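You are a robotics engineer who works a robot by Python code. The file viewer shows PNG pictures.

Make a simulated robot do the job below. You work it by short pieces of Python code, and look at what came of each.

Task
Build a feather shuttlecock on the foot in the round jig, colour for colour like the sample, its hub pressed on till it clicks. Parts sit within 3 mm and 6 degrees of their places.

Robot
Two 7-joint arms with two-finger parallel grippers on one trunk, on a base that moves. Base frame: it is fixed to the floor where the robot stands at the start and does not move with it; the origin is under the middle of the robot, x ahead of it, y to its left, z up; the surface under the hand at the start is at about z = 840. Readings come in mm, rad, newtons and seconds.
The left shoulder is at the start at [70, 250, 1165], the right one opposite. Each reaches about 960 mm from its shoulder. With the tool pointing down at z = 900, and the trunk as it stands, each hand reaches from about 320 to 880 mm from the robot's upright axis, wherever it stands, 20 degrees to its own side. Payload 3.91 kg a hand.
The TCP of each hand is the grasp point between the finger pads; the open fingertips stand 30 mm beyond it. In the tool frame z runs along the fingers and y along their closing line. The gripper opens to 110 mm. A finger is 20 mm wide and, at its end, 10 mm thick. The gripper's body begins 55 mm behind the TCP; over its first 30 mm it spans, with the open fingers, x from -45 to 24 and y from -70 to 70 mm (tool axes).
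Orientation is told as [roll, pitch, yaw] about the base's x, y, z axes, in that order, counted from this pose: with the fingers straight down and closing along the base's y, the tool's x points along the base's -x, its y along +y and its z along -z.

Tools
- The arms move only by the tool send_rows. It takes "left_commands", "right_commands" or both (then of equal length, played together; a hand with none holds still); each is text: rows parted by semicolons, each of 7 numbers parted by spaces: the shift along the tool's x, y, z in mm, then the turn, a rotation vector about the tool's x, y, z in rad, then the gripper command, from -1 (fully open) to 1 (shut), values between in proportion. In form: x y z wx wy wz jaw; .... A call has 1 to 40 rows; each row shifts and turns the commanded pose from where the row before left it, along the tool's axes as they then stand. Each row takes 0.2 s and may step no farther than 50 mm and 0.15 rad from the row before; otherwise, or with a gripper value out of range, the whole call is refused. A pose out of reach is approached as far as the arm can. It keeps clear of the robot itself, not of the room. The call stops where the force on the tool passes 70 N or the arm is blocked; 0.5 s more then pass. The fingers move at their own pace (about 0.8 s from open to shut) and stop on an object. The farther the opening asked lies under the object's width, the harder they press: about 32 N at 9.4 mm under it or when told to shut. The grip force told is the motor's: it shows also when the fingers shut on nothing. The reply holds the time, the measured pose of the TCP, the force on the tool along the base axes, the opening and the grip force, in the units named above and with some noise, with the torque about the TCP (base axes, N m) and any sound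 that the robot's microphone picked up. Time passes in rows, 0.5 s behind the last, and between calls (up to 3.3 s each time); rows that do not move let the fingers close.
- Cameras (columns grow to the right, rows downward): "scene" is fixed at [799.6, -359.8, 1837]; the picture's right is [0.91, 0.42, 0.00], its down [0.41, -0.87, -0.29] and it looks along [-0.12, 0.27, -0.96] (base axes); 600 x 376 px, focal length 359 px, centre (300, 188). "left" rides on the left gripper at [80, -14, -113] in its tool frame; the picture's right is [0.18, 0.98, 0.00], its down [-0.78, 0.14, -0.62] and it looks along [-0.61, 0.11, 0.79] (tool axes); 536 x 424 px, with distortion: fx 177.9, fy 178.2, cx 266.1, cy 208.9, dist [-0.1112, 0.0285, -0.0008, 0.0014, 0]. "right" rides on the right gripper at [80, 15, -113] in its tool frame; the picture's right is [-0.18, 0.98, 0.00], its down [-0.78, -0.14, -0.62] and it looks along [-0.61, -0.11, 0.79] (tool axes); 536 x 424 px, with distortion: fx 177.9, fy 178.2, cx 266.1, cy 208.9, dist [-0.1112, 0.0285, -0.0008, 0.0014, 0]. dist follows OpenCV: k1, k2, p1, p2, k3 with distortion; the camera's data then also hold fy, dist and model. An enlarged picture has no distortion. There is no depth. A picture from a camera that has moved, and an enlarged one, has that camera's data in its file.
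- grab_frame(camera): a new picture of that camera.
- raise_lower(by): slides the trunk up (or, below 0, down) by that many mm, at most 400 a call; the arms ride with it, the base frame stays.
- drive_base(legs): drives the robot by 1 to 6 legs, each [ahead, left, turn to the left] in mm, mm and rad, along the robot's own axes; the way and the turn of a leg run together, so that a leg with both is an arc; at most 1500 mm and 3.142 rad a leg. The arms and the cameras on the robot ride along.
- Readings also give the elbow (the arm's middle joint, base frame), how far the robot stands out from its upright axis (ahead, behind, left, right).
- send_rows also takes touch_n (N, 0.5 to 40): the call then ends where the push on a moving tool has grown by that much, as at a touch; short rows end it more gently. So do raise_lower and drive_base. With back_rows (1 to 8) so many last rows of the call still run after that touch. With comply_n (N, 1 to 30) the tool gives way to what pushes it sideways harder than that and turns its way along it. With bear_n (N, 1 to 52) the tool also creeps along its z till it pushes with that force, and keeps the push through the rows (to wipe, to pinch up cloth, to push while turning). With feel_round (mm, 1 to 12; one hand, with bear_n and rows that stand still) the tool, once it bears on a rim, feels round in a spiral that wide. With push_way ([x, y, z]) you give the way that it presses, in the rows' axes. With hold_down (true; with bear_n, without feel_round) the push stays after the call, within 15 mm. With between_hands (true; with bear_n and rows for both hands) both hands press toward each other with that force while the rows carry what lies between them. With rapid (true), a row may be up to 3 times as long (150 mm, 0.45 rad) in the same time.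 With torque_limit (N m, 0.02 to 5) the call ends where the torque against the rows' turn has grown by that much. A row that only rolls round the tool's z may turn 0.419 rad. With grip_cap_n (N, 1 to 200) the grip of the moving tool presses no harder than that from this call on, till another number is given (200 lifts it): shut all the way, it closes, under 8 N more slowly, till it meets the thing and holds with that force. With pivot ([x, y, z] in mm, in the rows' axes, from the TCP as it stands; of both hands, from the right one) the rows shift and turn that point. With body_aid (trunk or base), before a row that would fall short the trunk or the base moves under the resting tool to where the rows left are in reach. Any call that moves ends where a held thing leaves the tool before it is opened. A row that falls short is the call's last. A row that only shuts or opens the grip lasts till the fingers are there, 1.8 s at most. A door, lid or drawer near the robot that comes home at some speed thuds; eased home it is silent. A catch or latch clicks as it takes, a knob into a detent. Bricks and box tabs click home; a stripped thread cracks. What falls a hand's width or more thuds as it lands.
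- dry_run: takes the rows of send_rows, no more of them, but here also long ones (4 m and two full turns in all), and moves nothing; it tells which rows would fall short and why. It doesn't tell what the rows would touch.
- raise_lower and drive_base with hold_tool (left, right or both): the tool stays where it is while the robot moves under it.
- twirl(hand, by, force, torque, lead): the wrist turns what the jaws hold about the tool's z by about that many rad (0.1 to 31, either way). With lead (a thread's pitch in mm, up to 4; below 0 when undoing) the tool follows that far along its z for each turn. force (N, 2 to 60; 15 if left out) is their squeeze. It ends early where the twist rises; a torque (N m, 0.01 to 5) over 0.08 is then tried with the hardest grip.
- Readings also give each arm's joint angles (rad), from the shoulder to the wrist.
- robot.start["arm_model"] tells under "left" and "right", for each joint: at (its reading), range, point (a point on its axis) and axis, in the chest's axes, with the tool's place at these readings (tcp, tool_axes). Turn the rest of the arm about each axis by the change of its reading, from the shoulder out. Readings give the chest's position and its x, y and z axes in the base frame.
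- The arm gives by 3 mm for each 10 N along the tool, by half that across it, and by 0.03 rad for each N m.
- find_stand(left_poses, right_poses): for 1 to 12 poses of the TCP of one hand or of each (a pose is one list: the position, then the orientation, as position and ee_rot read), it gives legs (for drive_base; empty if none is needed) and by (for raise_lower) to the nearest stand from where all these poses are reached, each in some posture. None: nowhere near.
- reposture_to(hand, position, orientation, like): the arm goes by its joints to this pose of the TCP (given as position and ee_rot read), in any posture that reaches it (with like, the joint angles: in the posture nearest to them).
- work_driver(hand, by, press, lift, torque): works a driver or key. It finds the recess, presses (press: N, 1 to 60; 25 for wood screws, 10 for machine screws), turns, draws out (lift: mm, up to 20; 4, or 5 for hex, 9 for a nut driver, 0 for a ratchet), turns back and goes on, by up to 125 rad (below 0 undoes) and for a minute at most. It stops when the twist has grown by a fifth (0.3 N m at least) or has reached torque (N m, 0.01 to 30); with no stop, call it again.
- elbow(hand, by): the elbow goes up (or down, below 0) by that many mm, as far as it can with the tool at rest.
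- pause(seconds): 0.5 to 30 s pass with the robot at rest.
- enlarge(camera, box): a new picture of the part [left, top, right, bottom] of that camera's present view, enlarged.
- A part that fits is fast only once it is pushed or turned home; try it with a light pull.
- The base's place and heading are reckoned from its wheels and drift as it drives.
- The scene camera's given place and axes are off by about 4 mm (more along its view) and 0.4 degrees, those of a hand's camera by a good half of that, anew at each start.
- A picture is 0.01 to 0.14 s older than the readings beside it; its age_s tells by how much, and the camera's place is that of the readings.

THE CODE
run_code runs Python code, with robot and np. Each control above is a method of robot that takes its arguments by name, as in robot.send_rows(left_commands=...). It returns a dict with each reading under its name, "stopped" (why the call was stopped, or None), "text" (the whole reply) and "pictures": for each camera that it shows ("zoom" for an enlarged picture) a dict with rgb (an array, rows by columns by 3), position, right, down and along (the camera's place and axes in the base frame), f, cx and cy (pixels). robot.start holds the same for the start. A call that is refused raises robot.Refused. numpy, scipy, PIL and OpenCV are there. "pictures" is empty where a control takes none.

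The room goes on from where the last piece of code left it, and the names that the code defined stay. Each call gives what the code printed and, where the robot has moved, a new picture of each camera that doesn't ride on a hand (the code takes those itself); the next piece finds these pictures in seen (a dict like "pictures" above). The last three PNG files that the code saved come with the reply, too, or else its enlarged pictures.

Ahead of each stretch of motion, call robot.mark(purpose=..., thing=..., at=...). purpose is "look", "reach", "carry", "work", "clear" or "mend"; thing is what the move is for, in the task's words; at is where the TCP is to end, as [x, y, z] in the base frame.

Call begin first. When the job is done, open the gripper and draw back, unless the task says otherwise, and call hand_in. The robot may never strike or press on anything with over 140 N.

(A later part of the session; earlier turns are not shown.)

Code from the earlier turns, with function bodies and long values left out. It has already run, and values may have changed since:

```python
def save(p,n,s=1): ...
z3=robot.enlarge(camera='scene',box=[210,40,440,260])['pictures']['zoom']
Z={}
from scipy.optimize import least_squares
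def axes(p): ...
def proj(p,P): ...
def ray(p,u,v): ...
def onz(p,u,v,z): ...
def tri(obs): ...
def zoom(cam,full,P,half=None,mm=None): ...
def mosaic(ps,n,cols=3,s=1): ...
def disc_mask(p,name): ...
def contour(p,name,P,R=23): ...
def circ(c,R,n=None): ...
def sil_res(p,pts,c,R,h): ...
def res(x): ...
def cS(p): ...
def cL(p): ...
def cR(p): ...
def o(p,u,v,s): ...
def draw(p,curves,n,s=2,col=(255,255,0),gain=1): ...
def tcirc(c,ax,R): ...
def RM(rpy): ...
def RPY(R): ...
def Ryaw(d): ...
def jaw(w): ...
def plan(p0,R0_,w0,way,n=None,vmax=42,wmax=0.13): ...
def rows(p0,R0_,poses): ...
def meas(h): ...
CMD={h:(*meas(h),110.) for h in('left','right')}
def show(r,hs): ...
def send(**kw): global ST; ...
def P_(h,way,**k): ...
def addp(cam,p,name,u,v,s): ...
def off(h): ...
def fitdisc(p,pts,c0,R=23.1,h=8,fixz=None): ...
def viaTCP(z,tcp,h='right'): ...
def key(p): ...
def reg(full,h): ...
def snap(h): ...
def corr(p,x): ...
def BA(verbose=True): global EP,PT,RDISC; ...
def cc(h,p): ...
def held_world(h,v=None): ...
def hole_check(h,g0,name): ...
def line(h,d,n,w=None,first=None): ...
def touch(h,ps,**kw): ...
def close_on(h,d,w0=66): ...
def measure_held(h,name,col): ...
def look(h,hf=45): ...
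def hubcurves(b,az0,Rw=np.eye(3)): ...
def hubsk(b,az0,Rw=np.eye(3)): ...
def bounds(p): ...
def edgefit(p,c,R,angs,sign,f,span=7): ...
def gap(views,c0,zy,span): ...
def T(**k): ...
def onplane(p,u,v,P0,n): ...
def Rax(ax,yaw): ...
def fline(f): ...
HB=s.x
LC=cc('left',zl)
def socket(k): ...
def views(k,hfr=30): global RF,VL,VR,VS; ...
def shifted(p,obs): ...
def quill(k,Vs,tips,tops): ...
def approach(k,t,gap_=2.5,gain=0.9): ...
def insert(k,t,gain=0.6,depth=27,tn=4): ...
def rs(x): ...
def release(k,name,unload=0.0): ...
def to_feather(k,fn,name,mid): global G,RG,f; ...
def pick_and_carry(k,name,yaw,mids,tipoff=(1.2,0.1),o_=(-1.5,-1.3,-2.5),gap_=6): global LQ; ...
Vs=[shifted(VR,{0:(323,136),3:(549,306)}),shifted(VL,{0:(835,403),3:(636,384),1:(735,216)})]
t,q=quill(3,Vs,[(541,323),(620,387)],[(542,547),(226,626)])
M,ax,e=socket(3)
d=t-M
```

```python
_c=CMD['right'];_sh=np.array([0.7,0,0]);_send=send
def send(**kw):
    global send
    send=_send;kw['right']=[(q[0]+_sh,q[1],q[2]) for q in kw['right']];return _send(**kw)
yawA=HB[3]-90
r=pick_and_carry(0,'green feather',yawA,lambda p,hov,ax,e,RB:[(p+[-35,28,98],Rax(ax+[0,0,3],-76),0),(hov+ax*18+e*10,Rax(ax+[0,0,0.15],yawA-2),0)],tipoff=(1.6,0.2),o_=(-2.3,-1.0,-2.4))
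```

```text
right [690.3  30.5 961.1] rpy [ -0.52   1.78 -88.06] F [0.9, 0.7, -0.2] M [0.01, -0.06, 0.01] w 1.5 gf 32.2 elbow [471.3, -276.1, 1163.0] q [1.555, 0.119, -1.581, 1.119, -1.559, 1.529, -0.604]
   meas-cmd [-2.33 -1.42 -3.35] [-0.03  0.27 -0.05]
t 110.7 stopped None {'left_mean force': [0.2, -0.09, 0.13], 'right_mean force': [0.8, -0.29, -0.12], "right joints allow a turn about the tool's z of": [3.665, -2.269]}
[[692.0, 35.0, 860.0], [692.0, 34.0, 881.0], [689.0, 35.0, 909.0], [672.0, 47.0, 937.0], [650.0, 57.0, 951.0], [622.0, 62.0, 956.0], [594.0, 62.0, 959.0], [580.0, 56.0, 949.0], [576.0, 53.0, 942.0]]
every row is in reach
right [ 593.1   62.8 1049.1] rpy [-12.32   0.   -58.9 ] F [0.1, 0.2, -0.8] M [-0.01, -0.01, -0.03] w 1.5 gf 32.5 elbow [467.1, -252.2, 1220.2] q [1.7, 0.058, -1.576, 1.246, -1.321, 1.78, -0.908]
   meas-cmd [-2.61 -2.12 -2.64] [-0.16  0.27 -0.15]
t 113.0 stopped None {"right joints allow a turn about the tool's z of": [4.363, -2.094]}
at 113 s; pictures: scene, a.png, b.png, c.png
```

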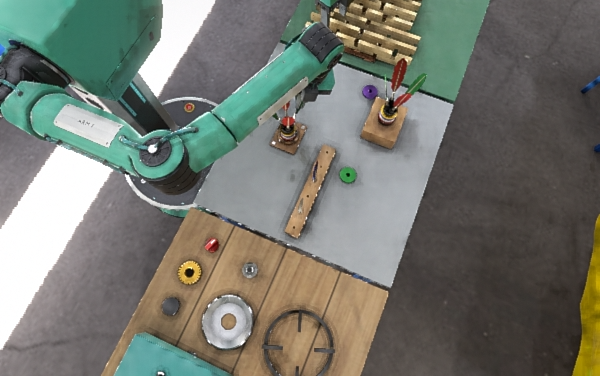

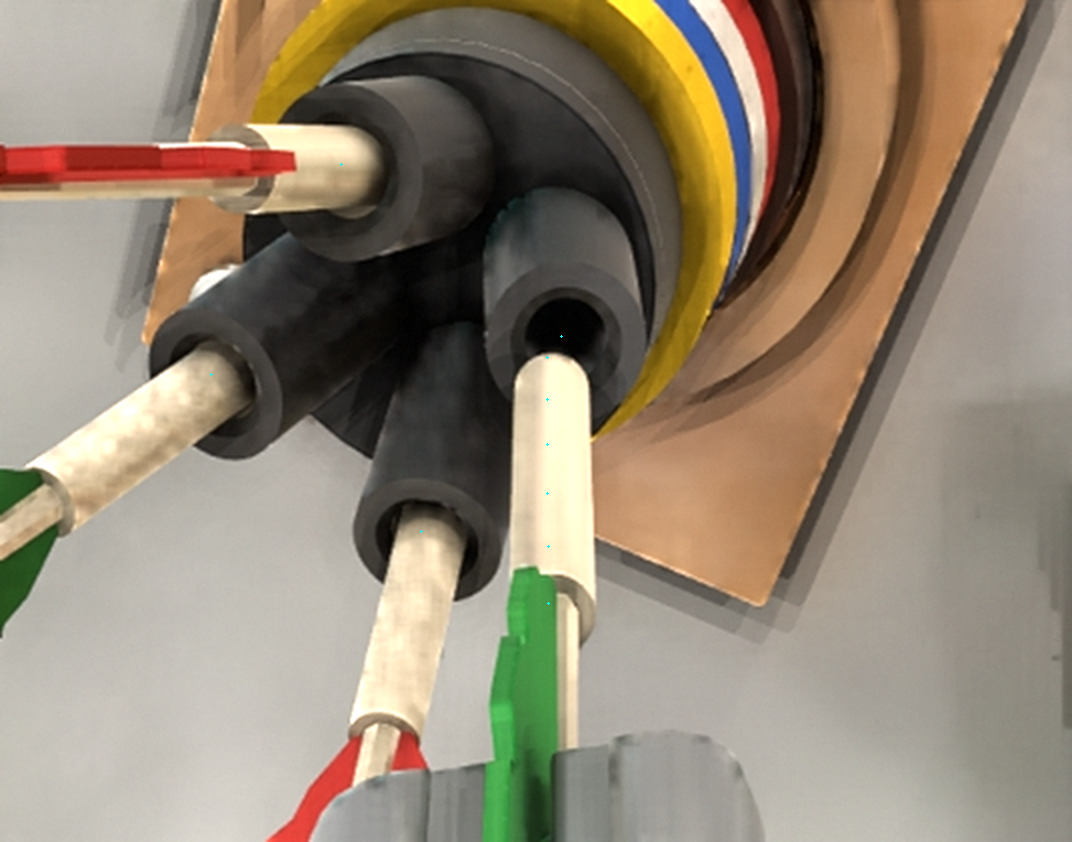

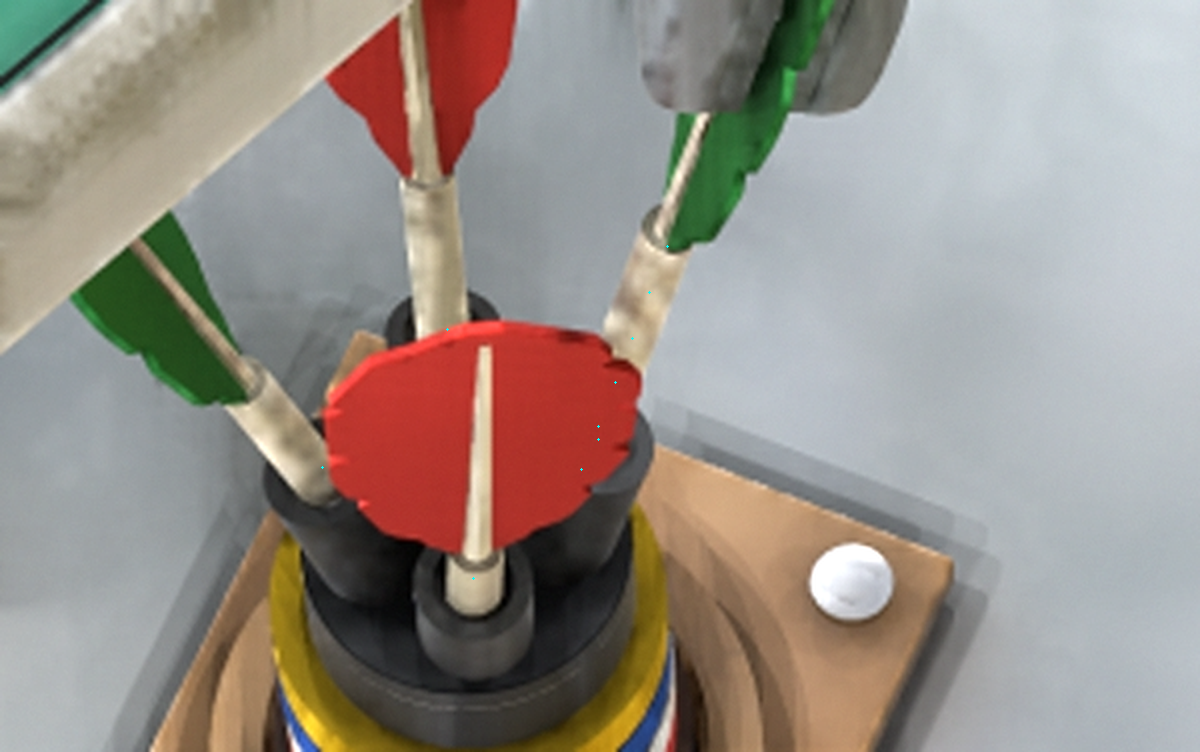

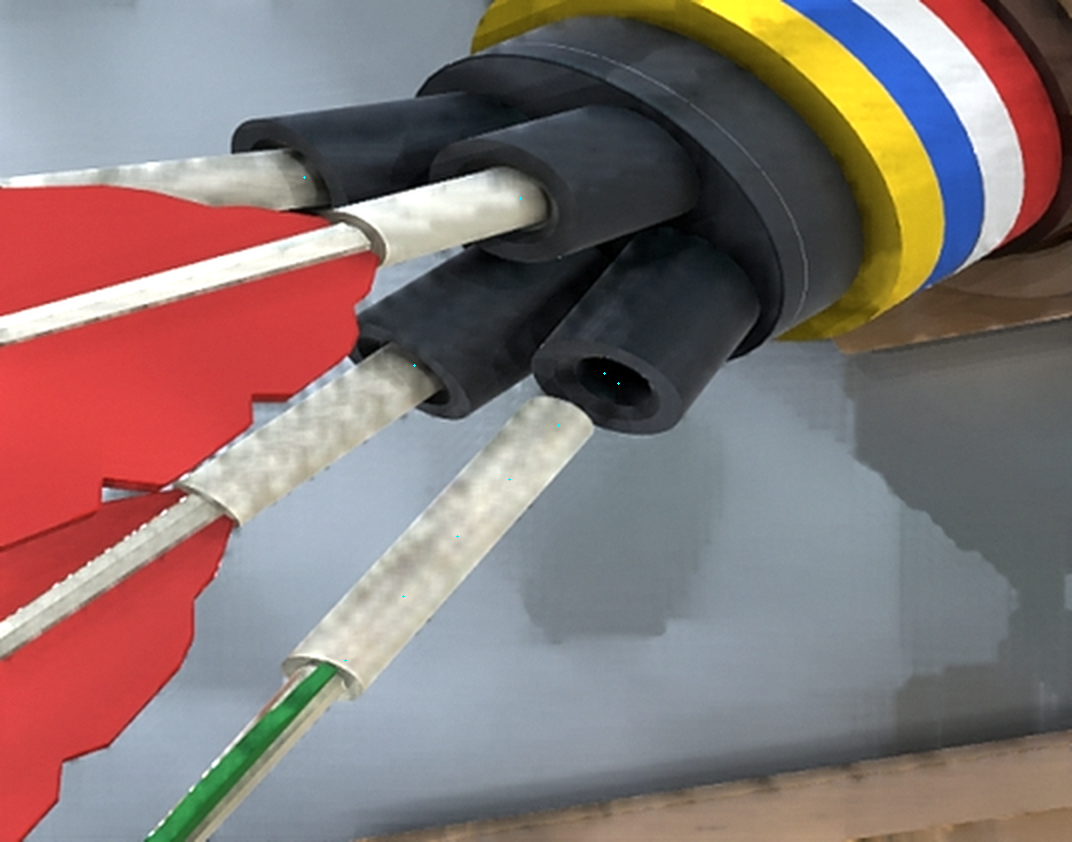

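```python
Vs=[shifted(VR,{0:(565,342)}),shifted(VL,{0:(608,388)}),shifted(VS,{3:(473,586)})]
t,q=quill(0,Vs,[(552,390),(560,418),None],[(553,612),(322,677),(667,230)])
a=q-t;cur=[tcirc(t,a,3),tcirc(q,a,3),tcirc(socket(0)[0],socket(0)[1],6.5)]
mosaic([draw(v,cur,None,1.6,col=(0,0,255),gain=1.3) for v in Vs[:2]],'a.png',2)
```

```text
img shift [1.54 2.84] spread [0. 0.]
img shift [-5.36  2.07] spread [0. 0.]
img shift [-0.24  3.78] spread [0. 0.]
tip [572.54  51.05 939.82] [0.02, 0.02] top [580.2   56.36 983.51] [0.38, 0.04, 0.39] len 44.674000822412864
tip in socket frame (radial,tang,axial) [-1.41 -1.78  5.58] axis err deg [0.01 0.73]
tip in tool [  0.56   0.19 111.82] top in tool [ 1.15 -0.05 67.15]
at 113 s; pictures: a.png
```

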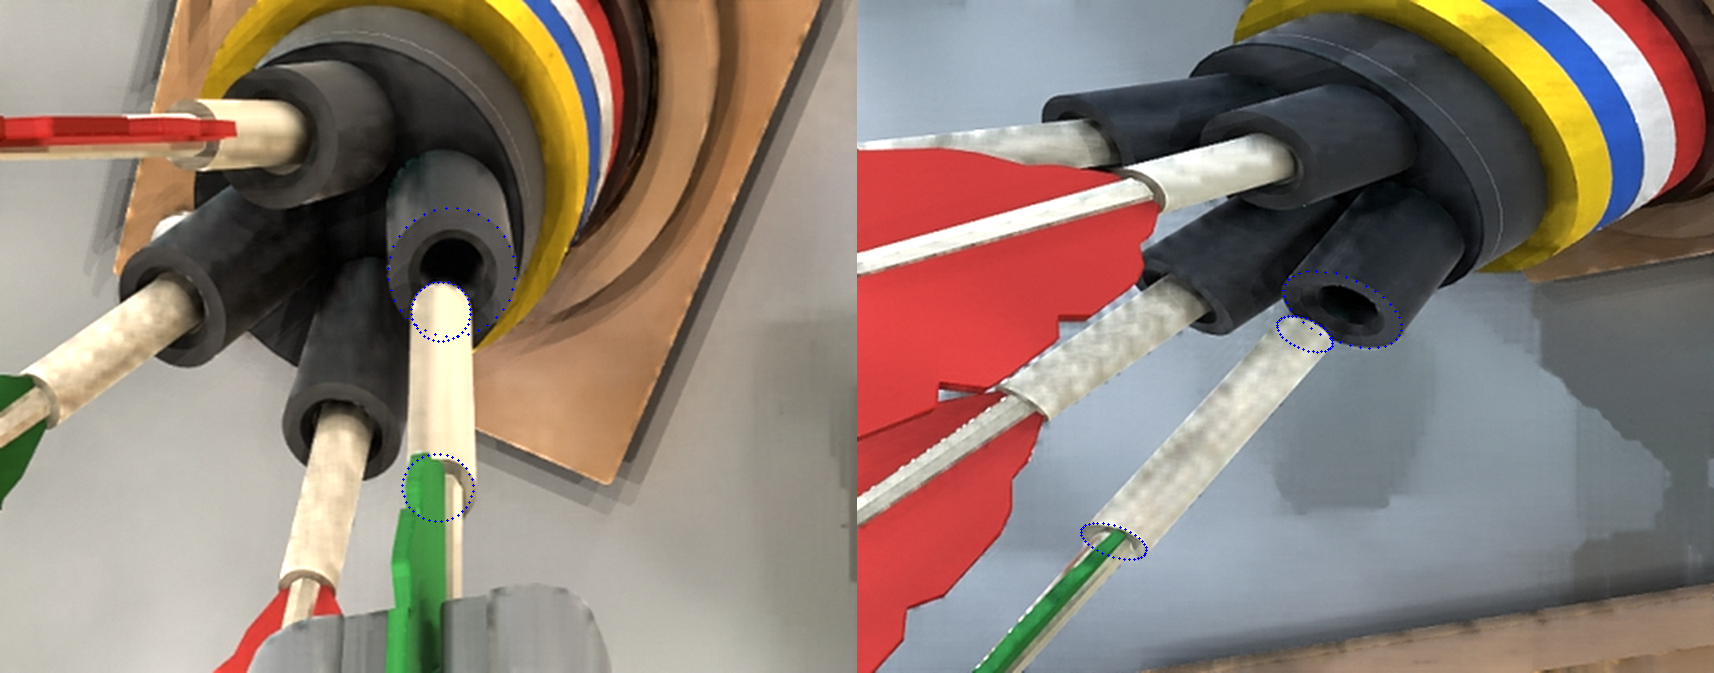

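```python
r=insert(0,t,gain=0.75,depth=26,tn=6)
views(0,30)
```

```text
right [ 590.1   62.  1025. ] rpy [-12.32   0.06 -58.9 ] F [-0.6, 0.8, 1.9] M [0.01, -0.02, 0.0] w 1.5 gf 32.2 elbow [466.3, -258.4, 1206.3] q [1.667, 0.07, -1.593, 1.278, -1.344, 1.747, -0.894]
   meas-cmd [-0.18 -1.19  4.37] [-0.12  0.3  -0.15]
t 115.5 stopped stopped in row 9 (right hand): the force on the tool changed by as much as was asked; the commanded pose now lies on the row's line, as far along as the tool got {"right joints allow a turn about the tool's z of": [4.014, -2.094], 'stopped in row 9 (right hand)': "the force on the tool changed by as much as was asked; the commanded pose now lies on the row's line, as far along as the tool got"}
went 24.19289578920144 depth 18.615721155971293
at 116 s; pictures: scene, a.png, b.png, c.png
```

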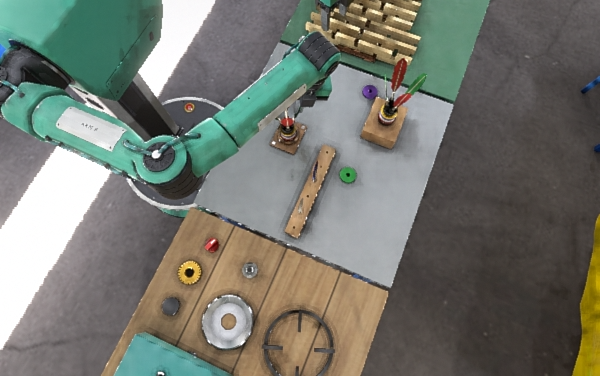

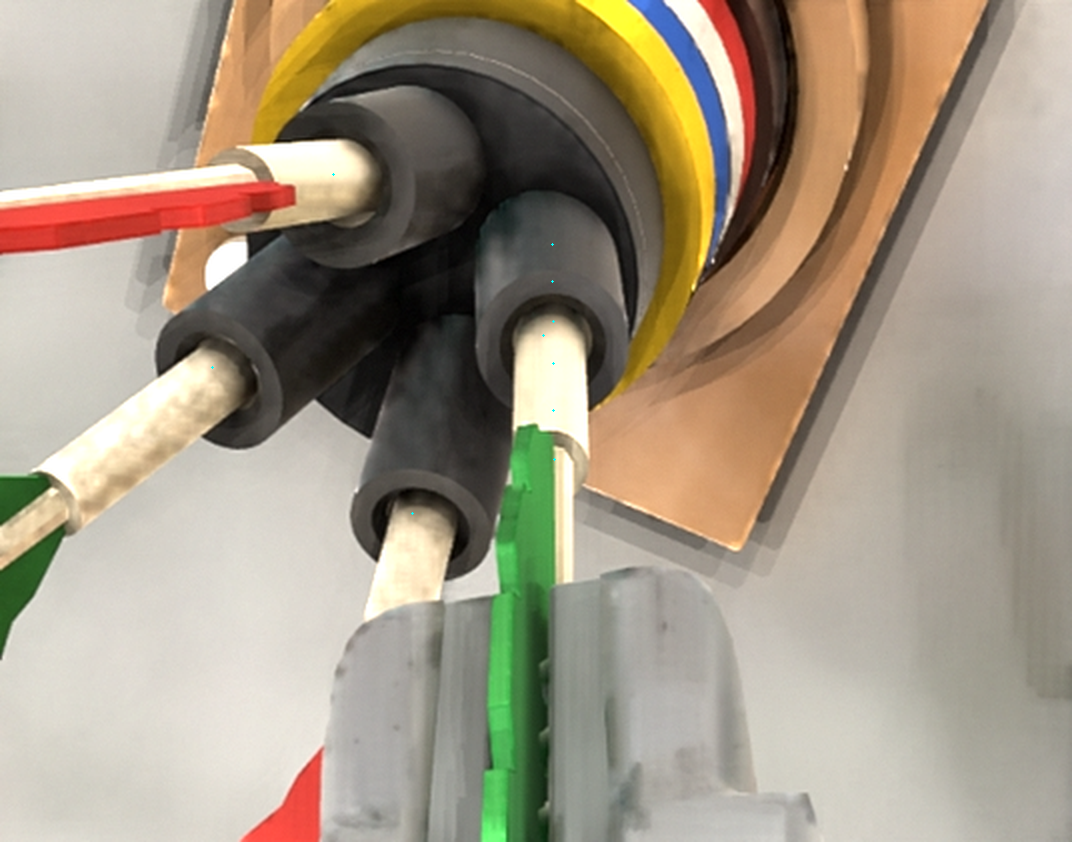

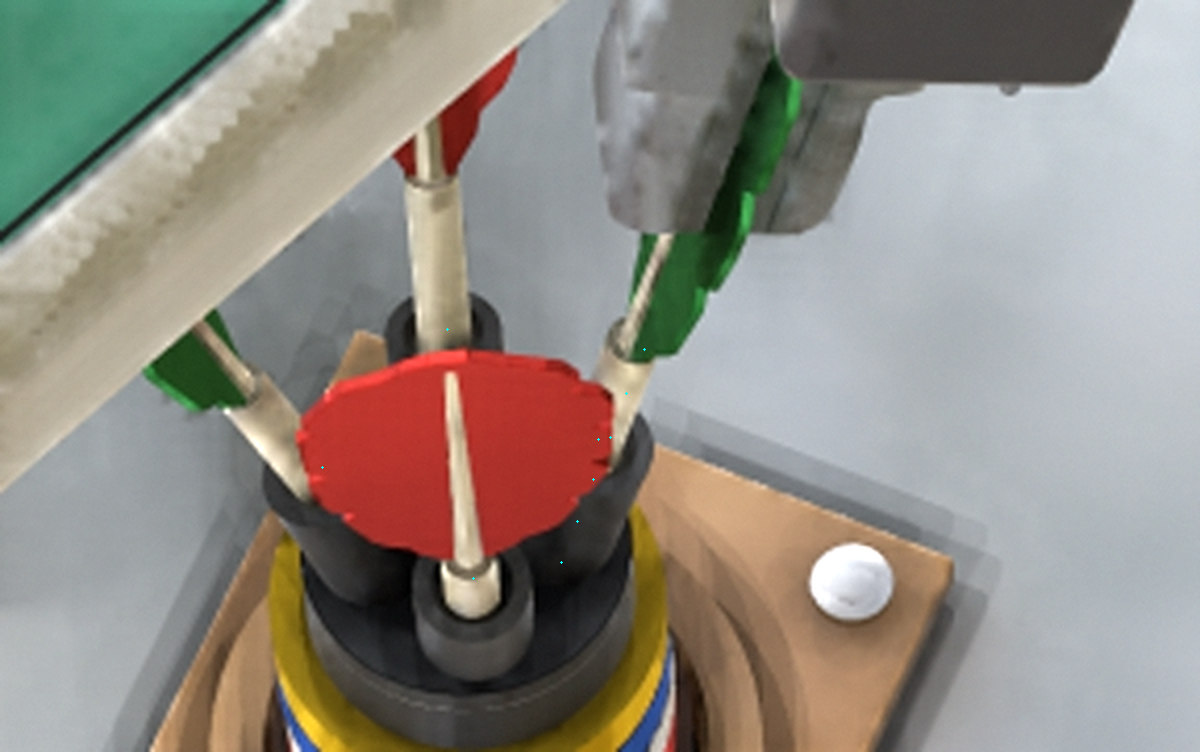

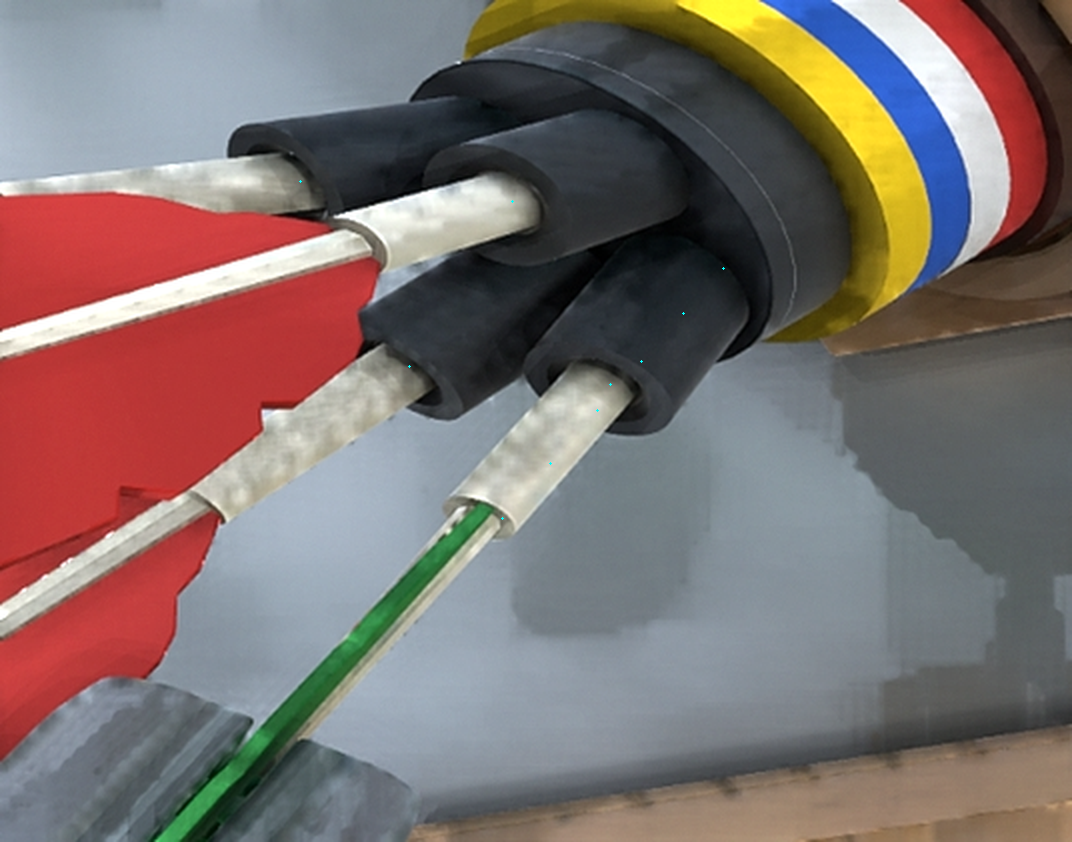

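```python
M,ax,e=socket(0)
r=release(0,'green feather',0.0)
c=CMD['right'];robot.mark(purpose='clear',thing='shuttlecock',at=[520,-150,1150])
ps=P_('right',[(c[0]+ax*50,c[1],22),(c[0]+ax*100,c[1],22),([600,10,1148],Rax(ax+[0,0,0.7],-59),50),([522,-150,1152],Ryaw(-59),110)],vmax=36)
print(np.array([q[0]+q[1]@[0,0,30] for q in ps]).round(0).tolist());print(robot.dry_run(right_commands=rows(c[0],c[1],ps))['text'])
r=send(right=ps)
C=HB[:3]+[0,0,85]
RF=snap('right');FR=zoom('right',RF,C,half=75);Lf=snap('left');FL=zoom('left',Lf,C+[0,0,15],half=80)
S=robot.grab_frame(camera='scene')['pictures']['scene'];FS=zoom('scene',S,C+[9,5,0],half=40)
save(FR,'a.png',2);save(FL,'b.png',2);save(FS,'c.png',2)
```

```text
right [ 589.9   62.  1025. ] rpy [-12.38   0.   -58.9 ] F [0.1, 0.6, 0.5] M [-0.01, -0.01, -0.01] w 22.3 gf 0.0 elbow [466.3, -258.4, 1206.3] q [1.667, 0.068, -1.593, 1.276, -1.342, 1.749, -0.894]
   meas-cmd [-2.81 -2.12 -2.64] [-0.19  0.32 -0.15]
t 116.7 stopped None {'left_mean force': [0.24, 0.0, -0.03], 'right_mean force': [0.07, 0.27, 0.0], "right joints allow a turn about the tool's z of": [4.014, -2.094]}
[[589.0, 62.0, 1006.0], [593.0, 64.0, 1030.0], [600.0, 69.0, 1066.0], [605.0, 71.0, 1098.0], [602.0, 44.0, 1112.0], [596.0, 4.0, 1118.0], [587.0, -28.0, 1120.0], [575.0, -60.0, 1121.0], [559.0, -91.0, 1122.0], [541.0, -122.0, 1122.0], [527.0, -143.0, 1122.0], [522.0, -150.0, 1122.0]]
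every row is in reach
right [ 518.  -154.  1146.9] rpy [ -0.34   0.23 -59.24] F [0.6, 0.2, -0.7] M [0.02, 0.03, -0.01] w 107.6 gf 0.1 elbow [366.9, -490.3, 1288.9] q [1.958, 0.693, -1.597, 1.885, -1.215, 1.688, -0.899]
   meas-cmd [-4.  -4.  -5.1] [ 0.02  0.41 -0.24]
t 119.6 stopped None {"right joints allow a turn about the tool's z of": [4.363, -2.094]}
at 120 s; pictures: scene, a.png, b.png, c.png
```

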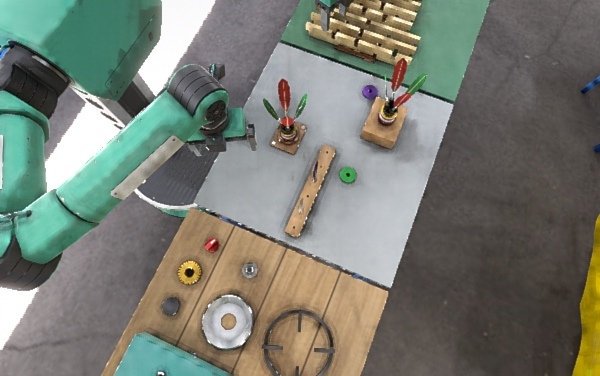

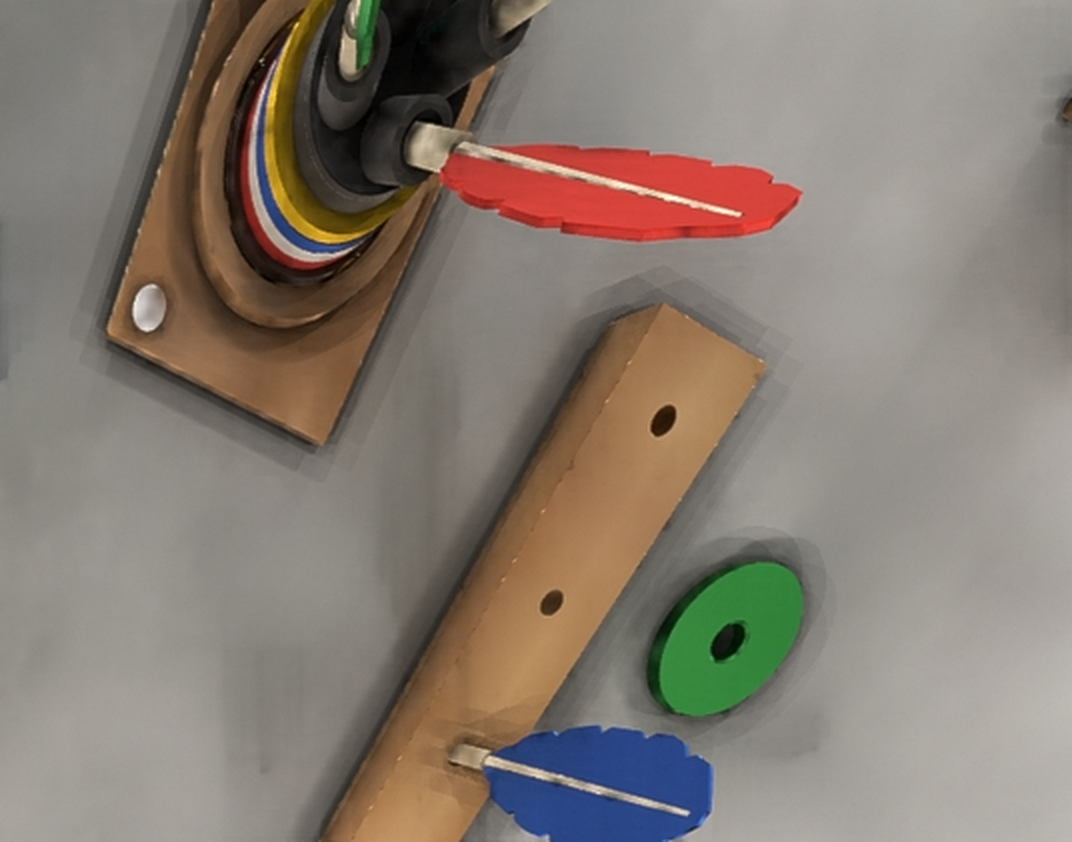

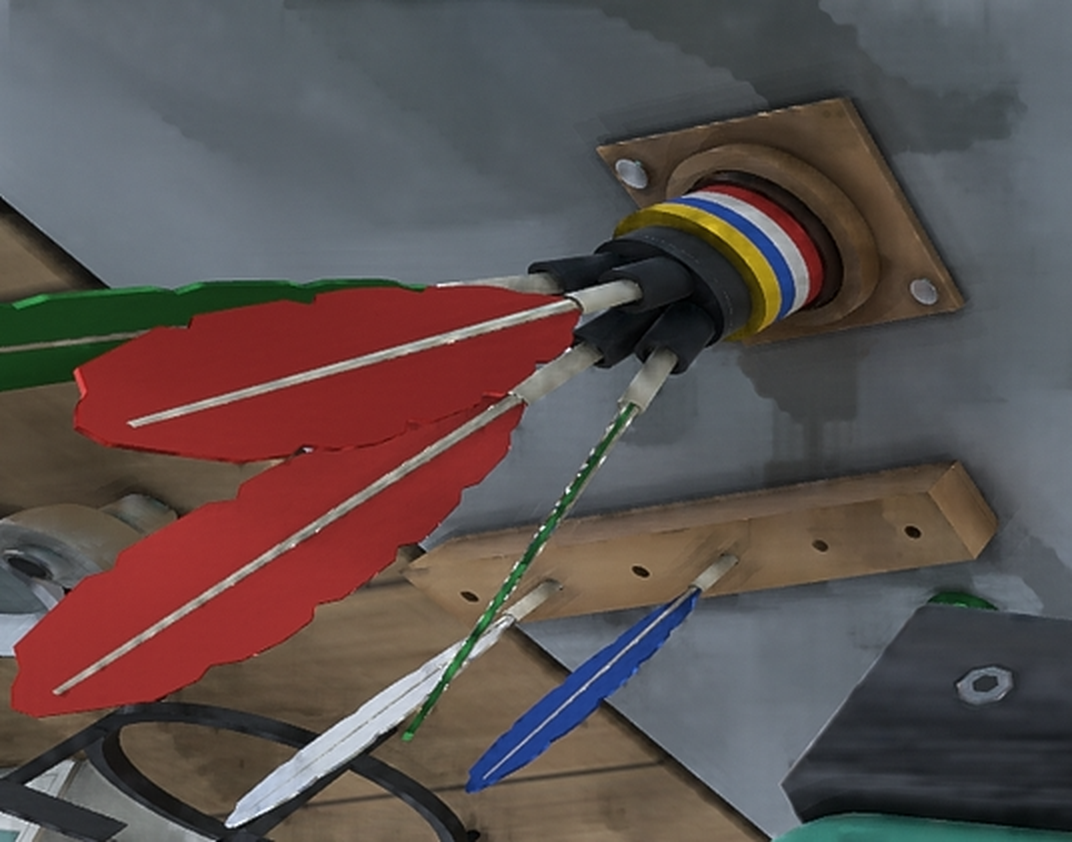

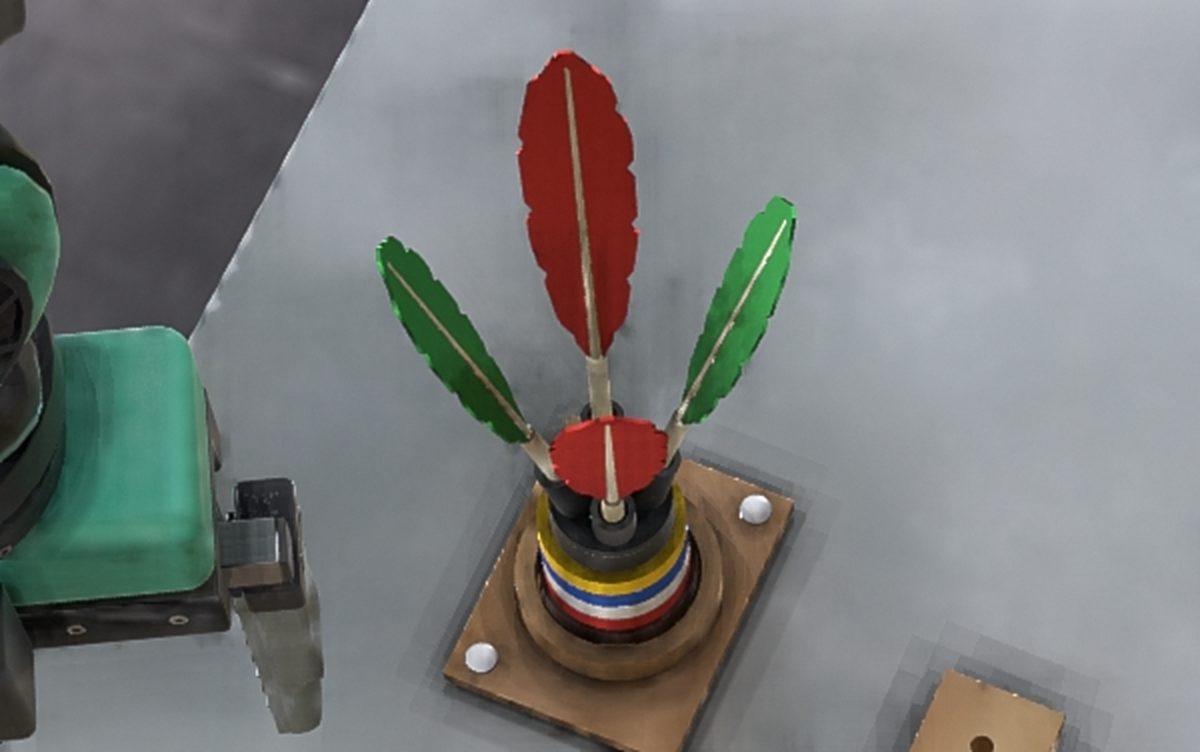

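```python
def lc(z):
    q=dict(z)
    for kk in('position','right','down','along'): q[kk]=LC[kk]
    q['done']=True;return q
FL2=zoom('left',Lf,HB[:3]+[-25,-15,130],half=60);save(FL2,'a.png',2)
A_=cS(FS);B_=lc(FL)
d=(np.array([(631,174),(924,291)])+.5)/2-.5-proj(B_,[PT['scr1'],PT['scr2']]);print(d);B_['cx']+=d[:,0].mean();B_['cy']+=d[:,1].mean()
res_={}
for k,qs,ql,es,el in((0,(681,417),(631,404),(785,221),(416,722)),(1,(596,355),(572,303),(567,69),(130,425)),(3,(612,503),(517,399),(608,427),(55,692))):
    M,ax,e=socket(k);q,eq=tri([o(A_,*qs,2),o(B_,*ql,2)]);en,ee=tri([o(A_,*es,2),o(B_,*el,2)]);a=(en-M)/np.linalg.norm(en-M)
    print(k,'bare',(q-M)@ax,eq,'end',(en-M)@ax,ee,'lean deg',np.degrees(np.arccos(a@ax)));res_[k]=(q,en)
```

```text
[[-0.38  0.07]
 [ 0.22 -0.3 ]]
0 bare 23.458099020921313 [0.03, 0.03] end 130.30627206159895 [0.62, 0.62] lean deg 4.3919599191626215
1 bare 23.83600726520412 [0.02, 0.02] end 128.54008824951748 [0.0, 0.0] lean deg 4.68336870325935
3 bare 23.817092058298087 [0.05, 0.05] end 128.93257281758258 [0.25, 0.25] lean deg 5.44919387752021
at 120 s; pictures: a.png
```

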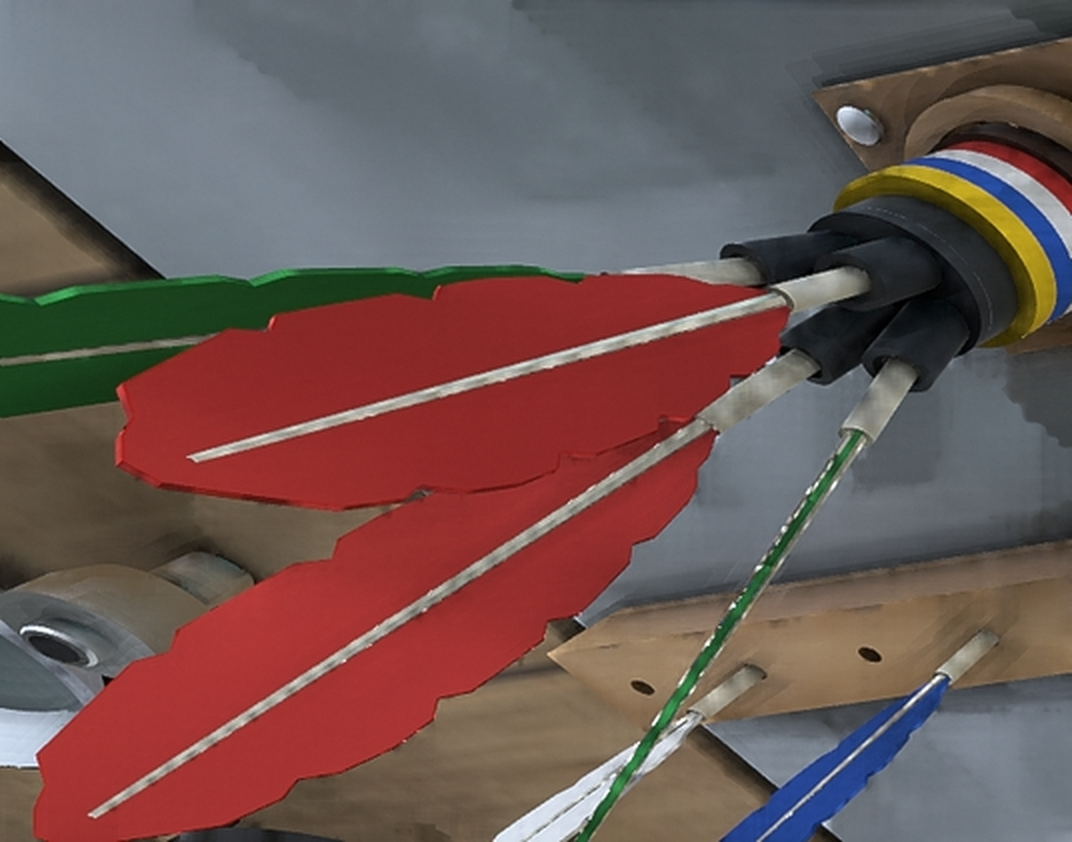

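```python
SP=cS(Z['Ss'])
def axk(az,tilt):
    a=np.radians(az);t=np.radians(tilt);return np.array([np.cos(a)*np.sin(t),np.sin(a)*np.sin(t),np.cos(t)])
ob=[(1,0,(511,520)),(2,0,(456,578)),(3,0,(526,630)),(1,1,(531,449)),(2,1,(454,531)),(3,1,(549,609)),(1,2,(633,89)),(3,2,(683,469)),(0,2,(874,266))]
def rs(x):
    b=np.array([x[0],x[1],943.6]);out=[]
    for k,j,u in ob:
        P=hubsk(b,x[2])[k]+[0,x[4],x[5]][j]*axk(x[2]+90*k,x[3]);out.append(proj(SP,P)[0]-((np.array(u)+.5)/2-.5))
    return np.concatenate(out)
s=least_squares(rs,[804,193,28,12,24,130]);print('sample x,y,az,tilt,bare,end',s.x,s.fun)
for k,(q,en) in res_.items():
    M,ax,e=socket(k);a=(en-q)/np.linalg.norm(en-q);tg=np.cross([0,0,1],e)
    print(k,'tilt out',np.degrees(np.arctan2(a@e,a[2])),'sideways',np.degrees(np.arcsin(a@tg)),'to sample axis',np.degrees(np.arccos(a@axk(HB[3]+90*k,s.x[3]))))
# socket tube outlines for two tilts
z=cc('left',Z['Lh']);b_=np.mean([PT['sk%d'%i] for i in range(4)],0)-[0,0,35];zr=cc('right',Z['Rh'])
out=[]
for tilt in(12,14.5):
    cur=[]
    for k in range(4):
        M=hubsk(b_,56.5)[k];a=axk(56.5+90*k,tilt)
        cur+=[tcirc(M-L*a,a,6.5) for L in(0,19)]
    im=draw(zr,cur,None,2.4,gain=1.8)[150:650,180:920];out.append(im)
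mosaic(out,'a.png',2)
```

```text
sample x,y,az,tilt,bare,end [803.91 192.64  27.06  14.1   22.57 128.12] [ 0.49 -0.42 -0.39 -0.23 -0.13  1.08  0.02  0.78 -0.73 -0.02  0.68 -1.3  -0.78 -0.04  0.09 -0.74  0.72  0.89]
0 tilt out 16.39308443853319 sideways -0.6345052712375053 to sample axis 2.381217623230617
1 tilt out 16.272576369734633 sideways 0.13827685187636954 to sample axis 2.1790538637877948
3 tilt out 16.2360404794701 sideways 0.051555314299459136 to sample axis 2.138749503266303
at 120 s; pictures: a.png
```

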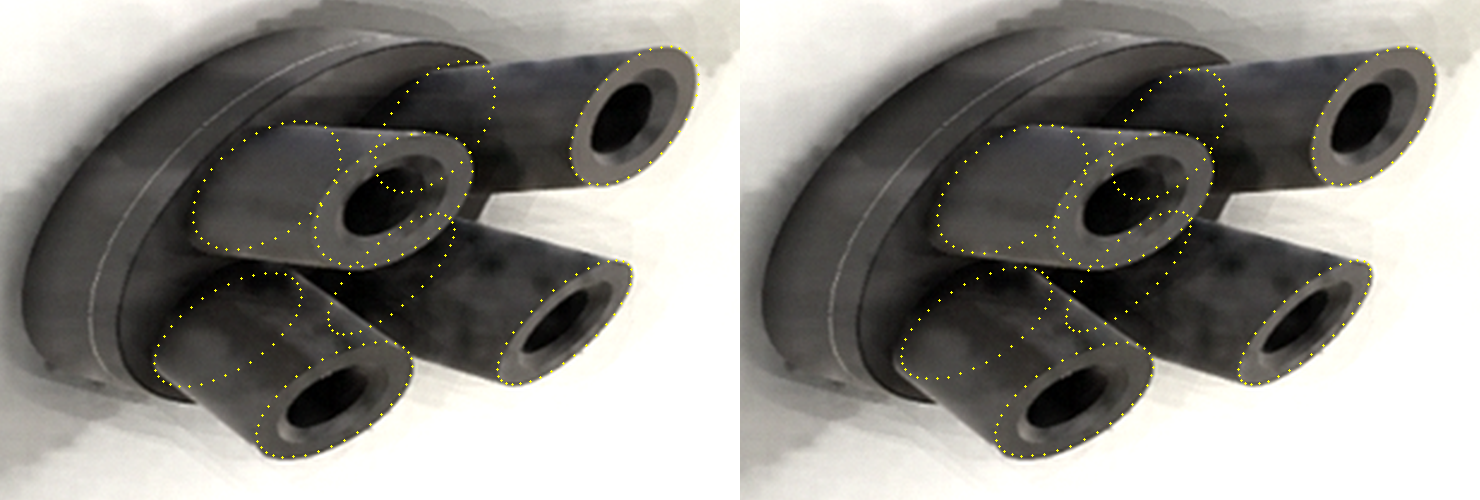

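```python
M,_,e=socket(2)
def rs(x):
    a=axk(HB[3]+180,x[0])+np.radians(x[1])*np.cross([0,0,1],e)
    return np.concatenate([proj(A_,M+x[2]*a)[0]-((np.array([529,432])+.5)/2-.5),proj(A_,M+129*a)[0]-((np.array([389,264])+.5)/2-.5)])
s=least_squares(rs,[16,0,24]);print('green 2 tilt,side,bare',s.x,s.fun)
# vane outlines predicted for tangential vanes
prof=[(24,3),(45,11),(70,15.5),(90,16),(105,15),(125,9),(135,3)]
cur=[]
for k in range(4):
    M,_,e=socket(k);a=axk(HB[3]+90*k,16.3);tg=np.cross([0,0,1],e)
    Ls=np.linspace(24,135,30);w=np.interp(Ls,*zip(*prof))
    cur+=[M+np.outer(Ls,a)+sg*np.outer(w,tg) for sg in(1,-1)]
draw(A_,cur,'a.png',2,col=(255,255,0))
M,_,e=socket(0);a=axk(HB[3],16.3);n=np.cross(a,LC['position']-M);n/=np.linalg.norm(n);print('green 0 twist',np.degrees(np.arcsin(n@np.cross([0,0,1],e))))
zg=zoom('left',Lf,HB[:3],half=26);zs=zoom('scene',S,HB[:3]+[8,5,-5],half=14);Bg=lc(zg)
dd=d.mean(0)*zg['f']/FL['f'];Bg['cx']+=dd[0];Bg['cy']+=dd[1]
E,y_,h_=gap([(Bg,(60,160)),(cS(zs),(-110,-10))],[558.6,44.6],898.6,(8,7))
Sall=robot.enlarge(camera='scene',box=[210,40,440,260])['pictures']['zoom'];mosaic([z3,Sall],'b.png',2,1.3);save(zg,'c.png',2)
```

```text
green 2 tilt,side,bare [16.69  0.36 24.31] [-0.33  0.27  0.06 -0.05]
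green 0 twist 0.04212465918993824
yellow bottom [558.05  44.14 890.8 ] 0.19544332922976382 hub bottom [558.58  44.05 899.52] 0.2858684494165703 gap 0.7186735140126075
at 120 s; pictures: a.png, b.png, c.png
```

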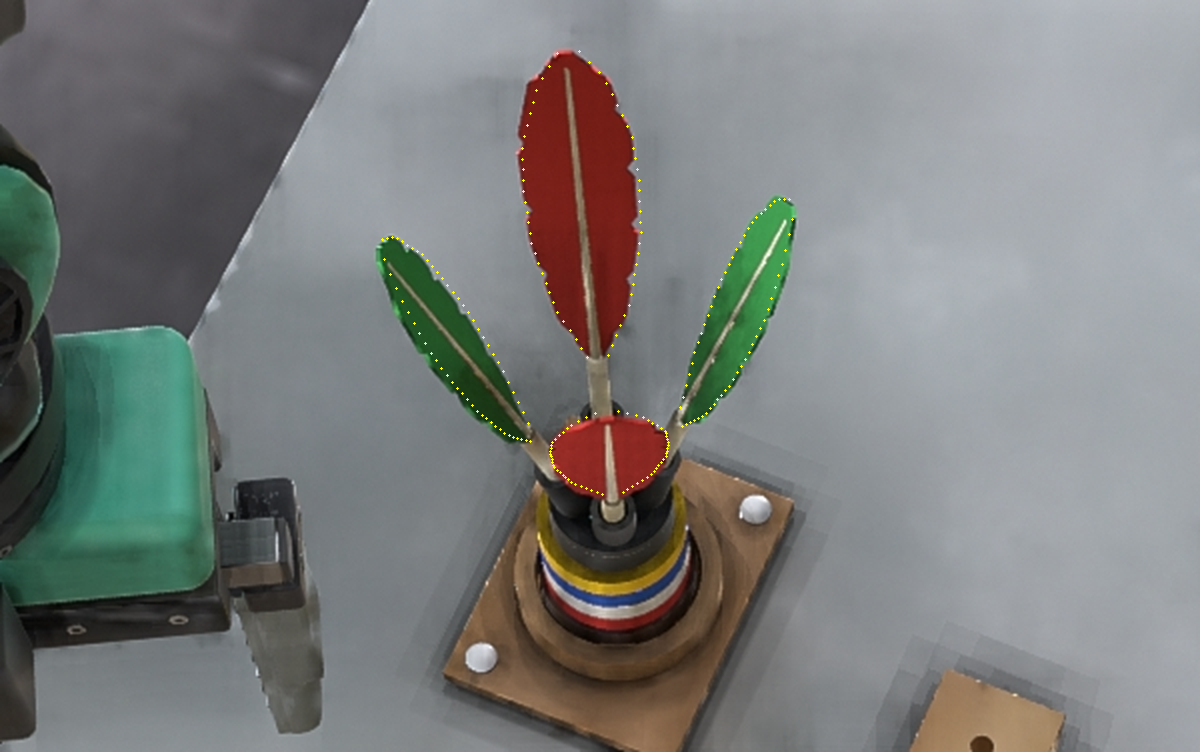

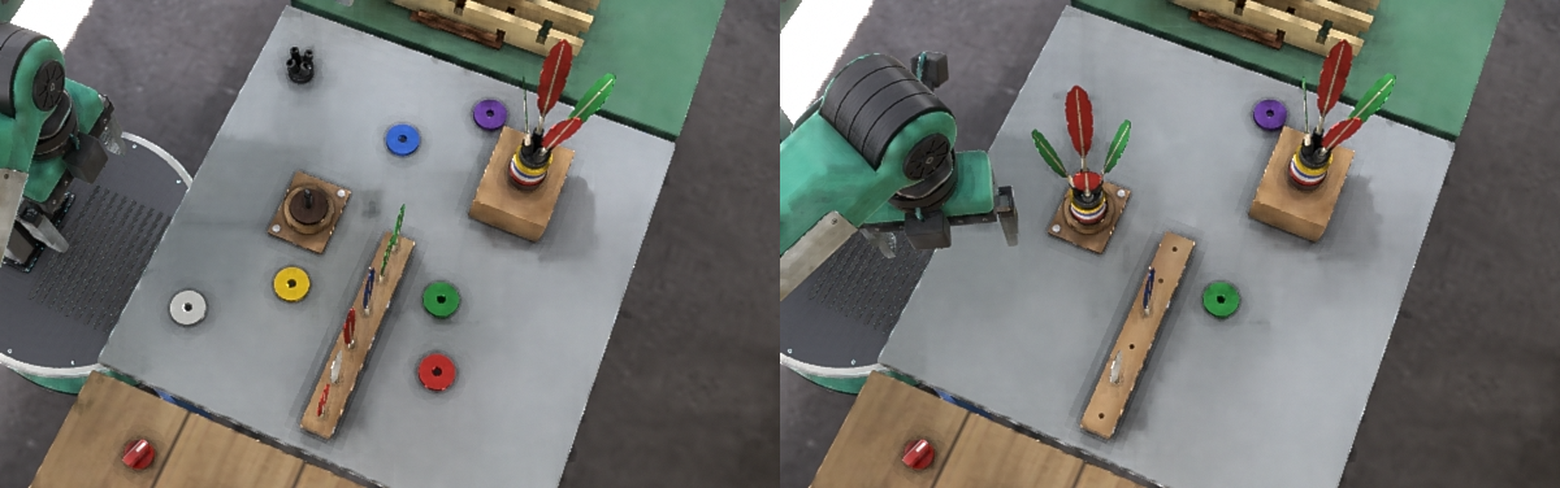

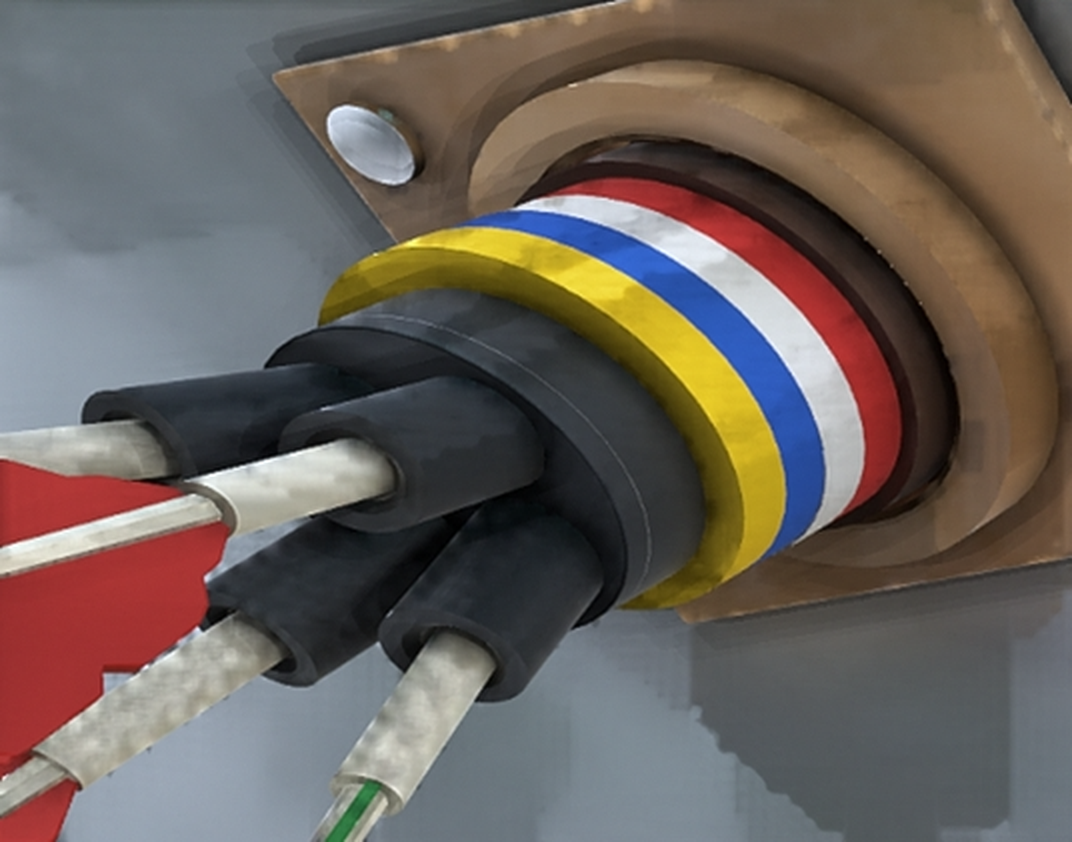

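Request:
hand_in()

```text
Handed in.
```

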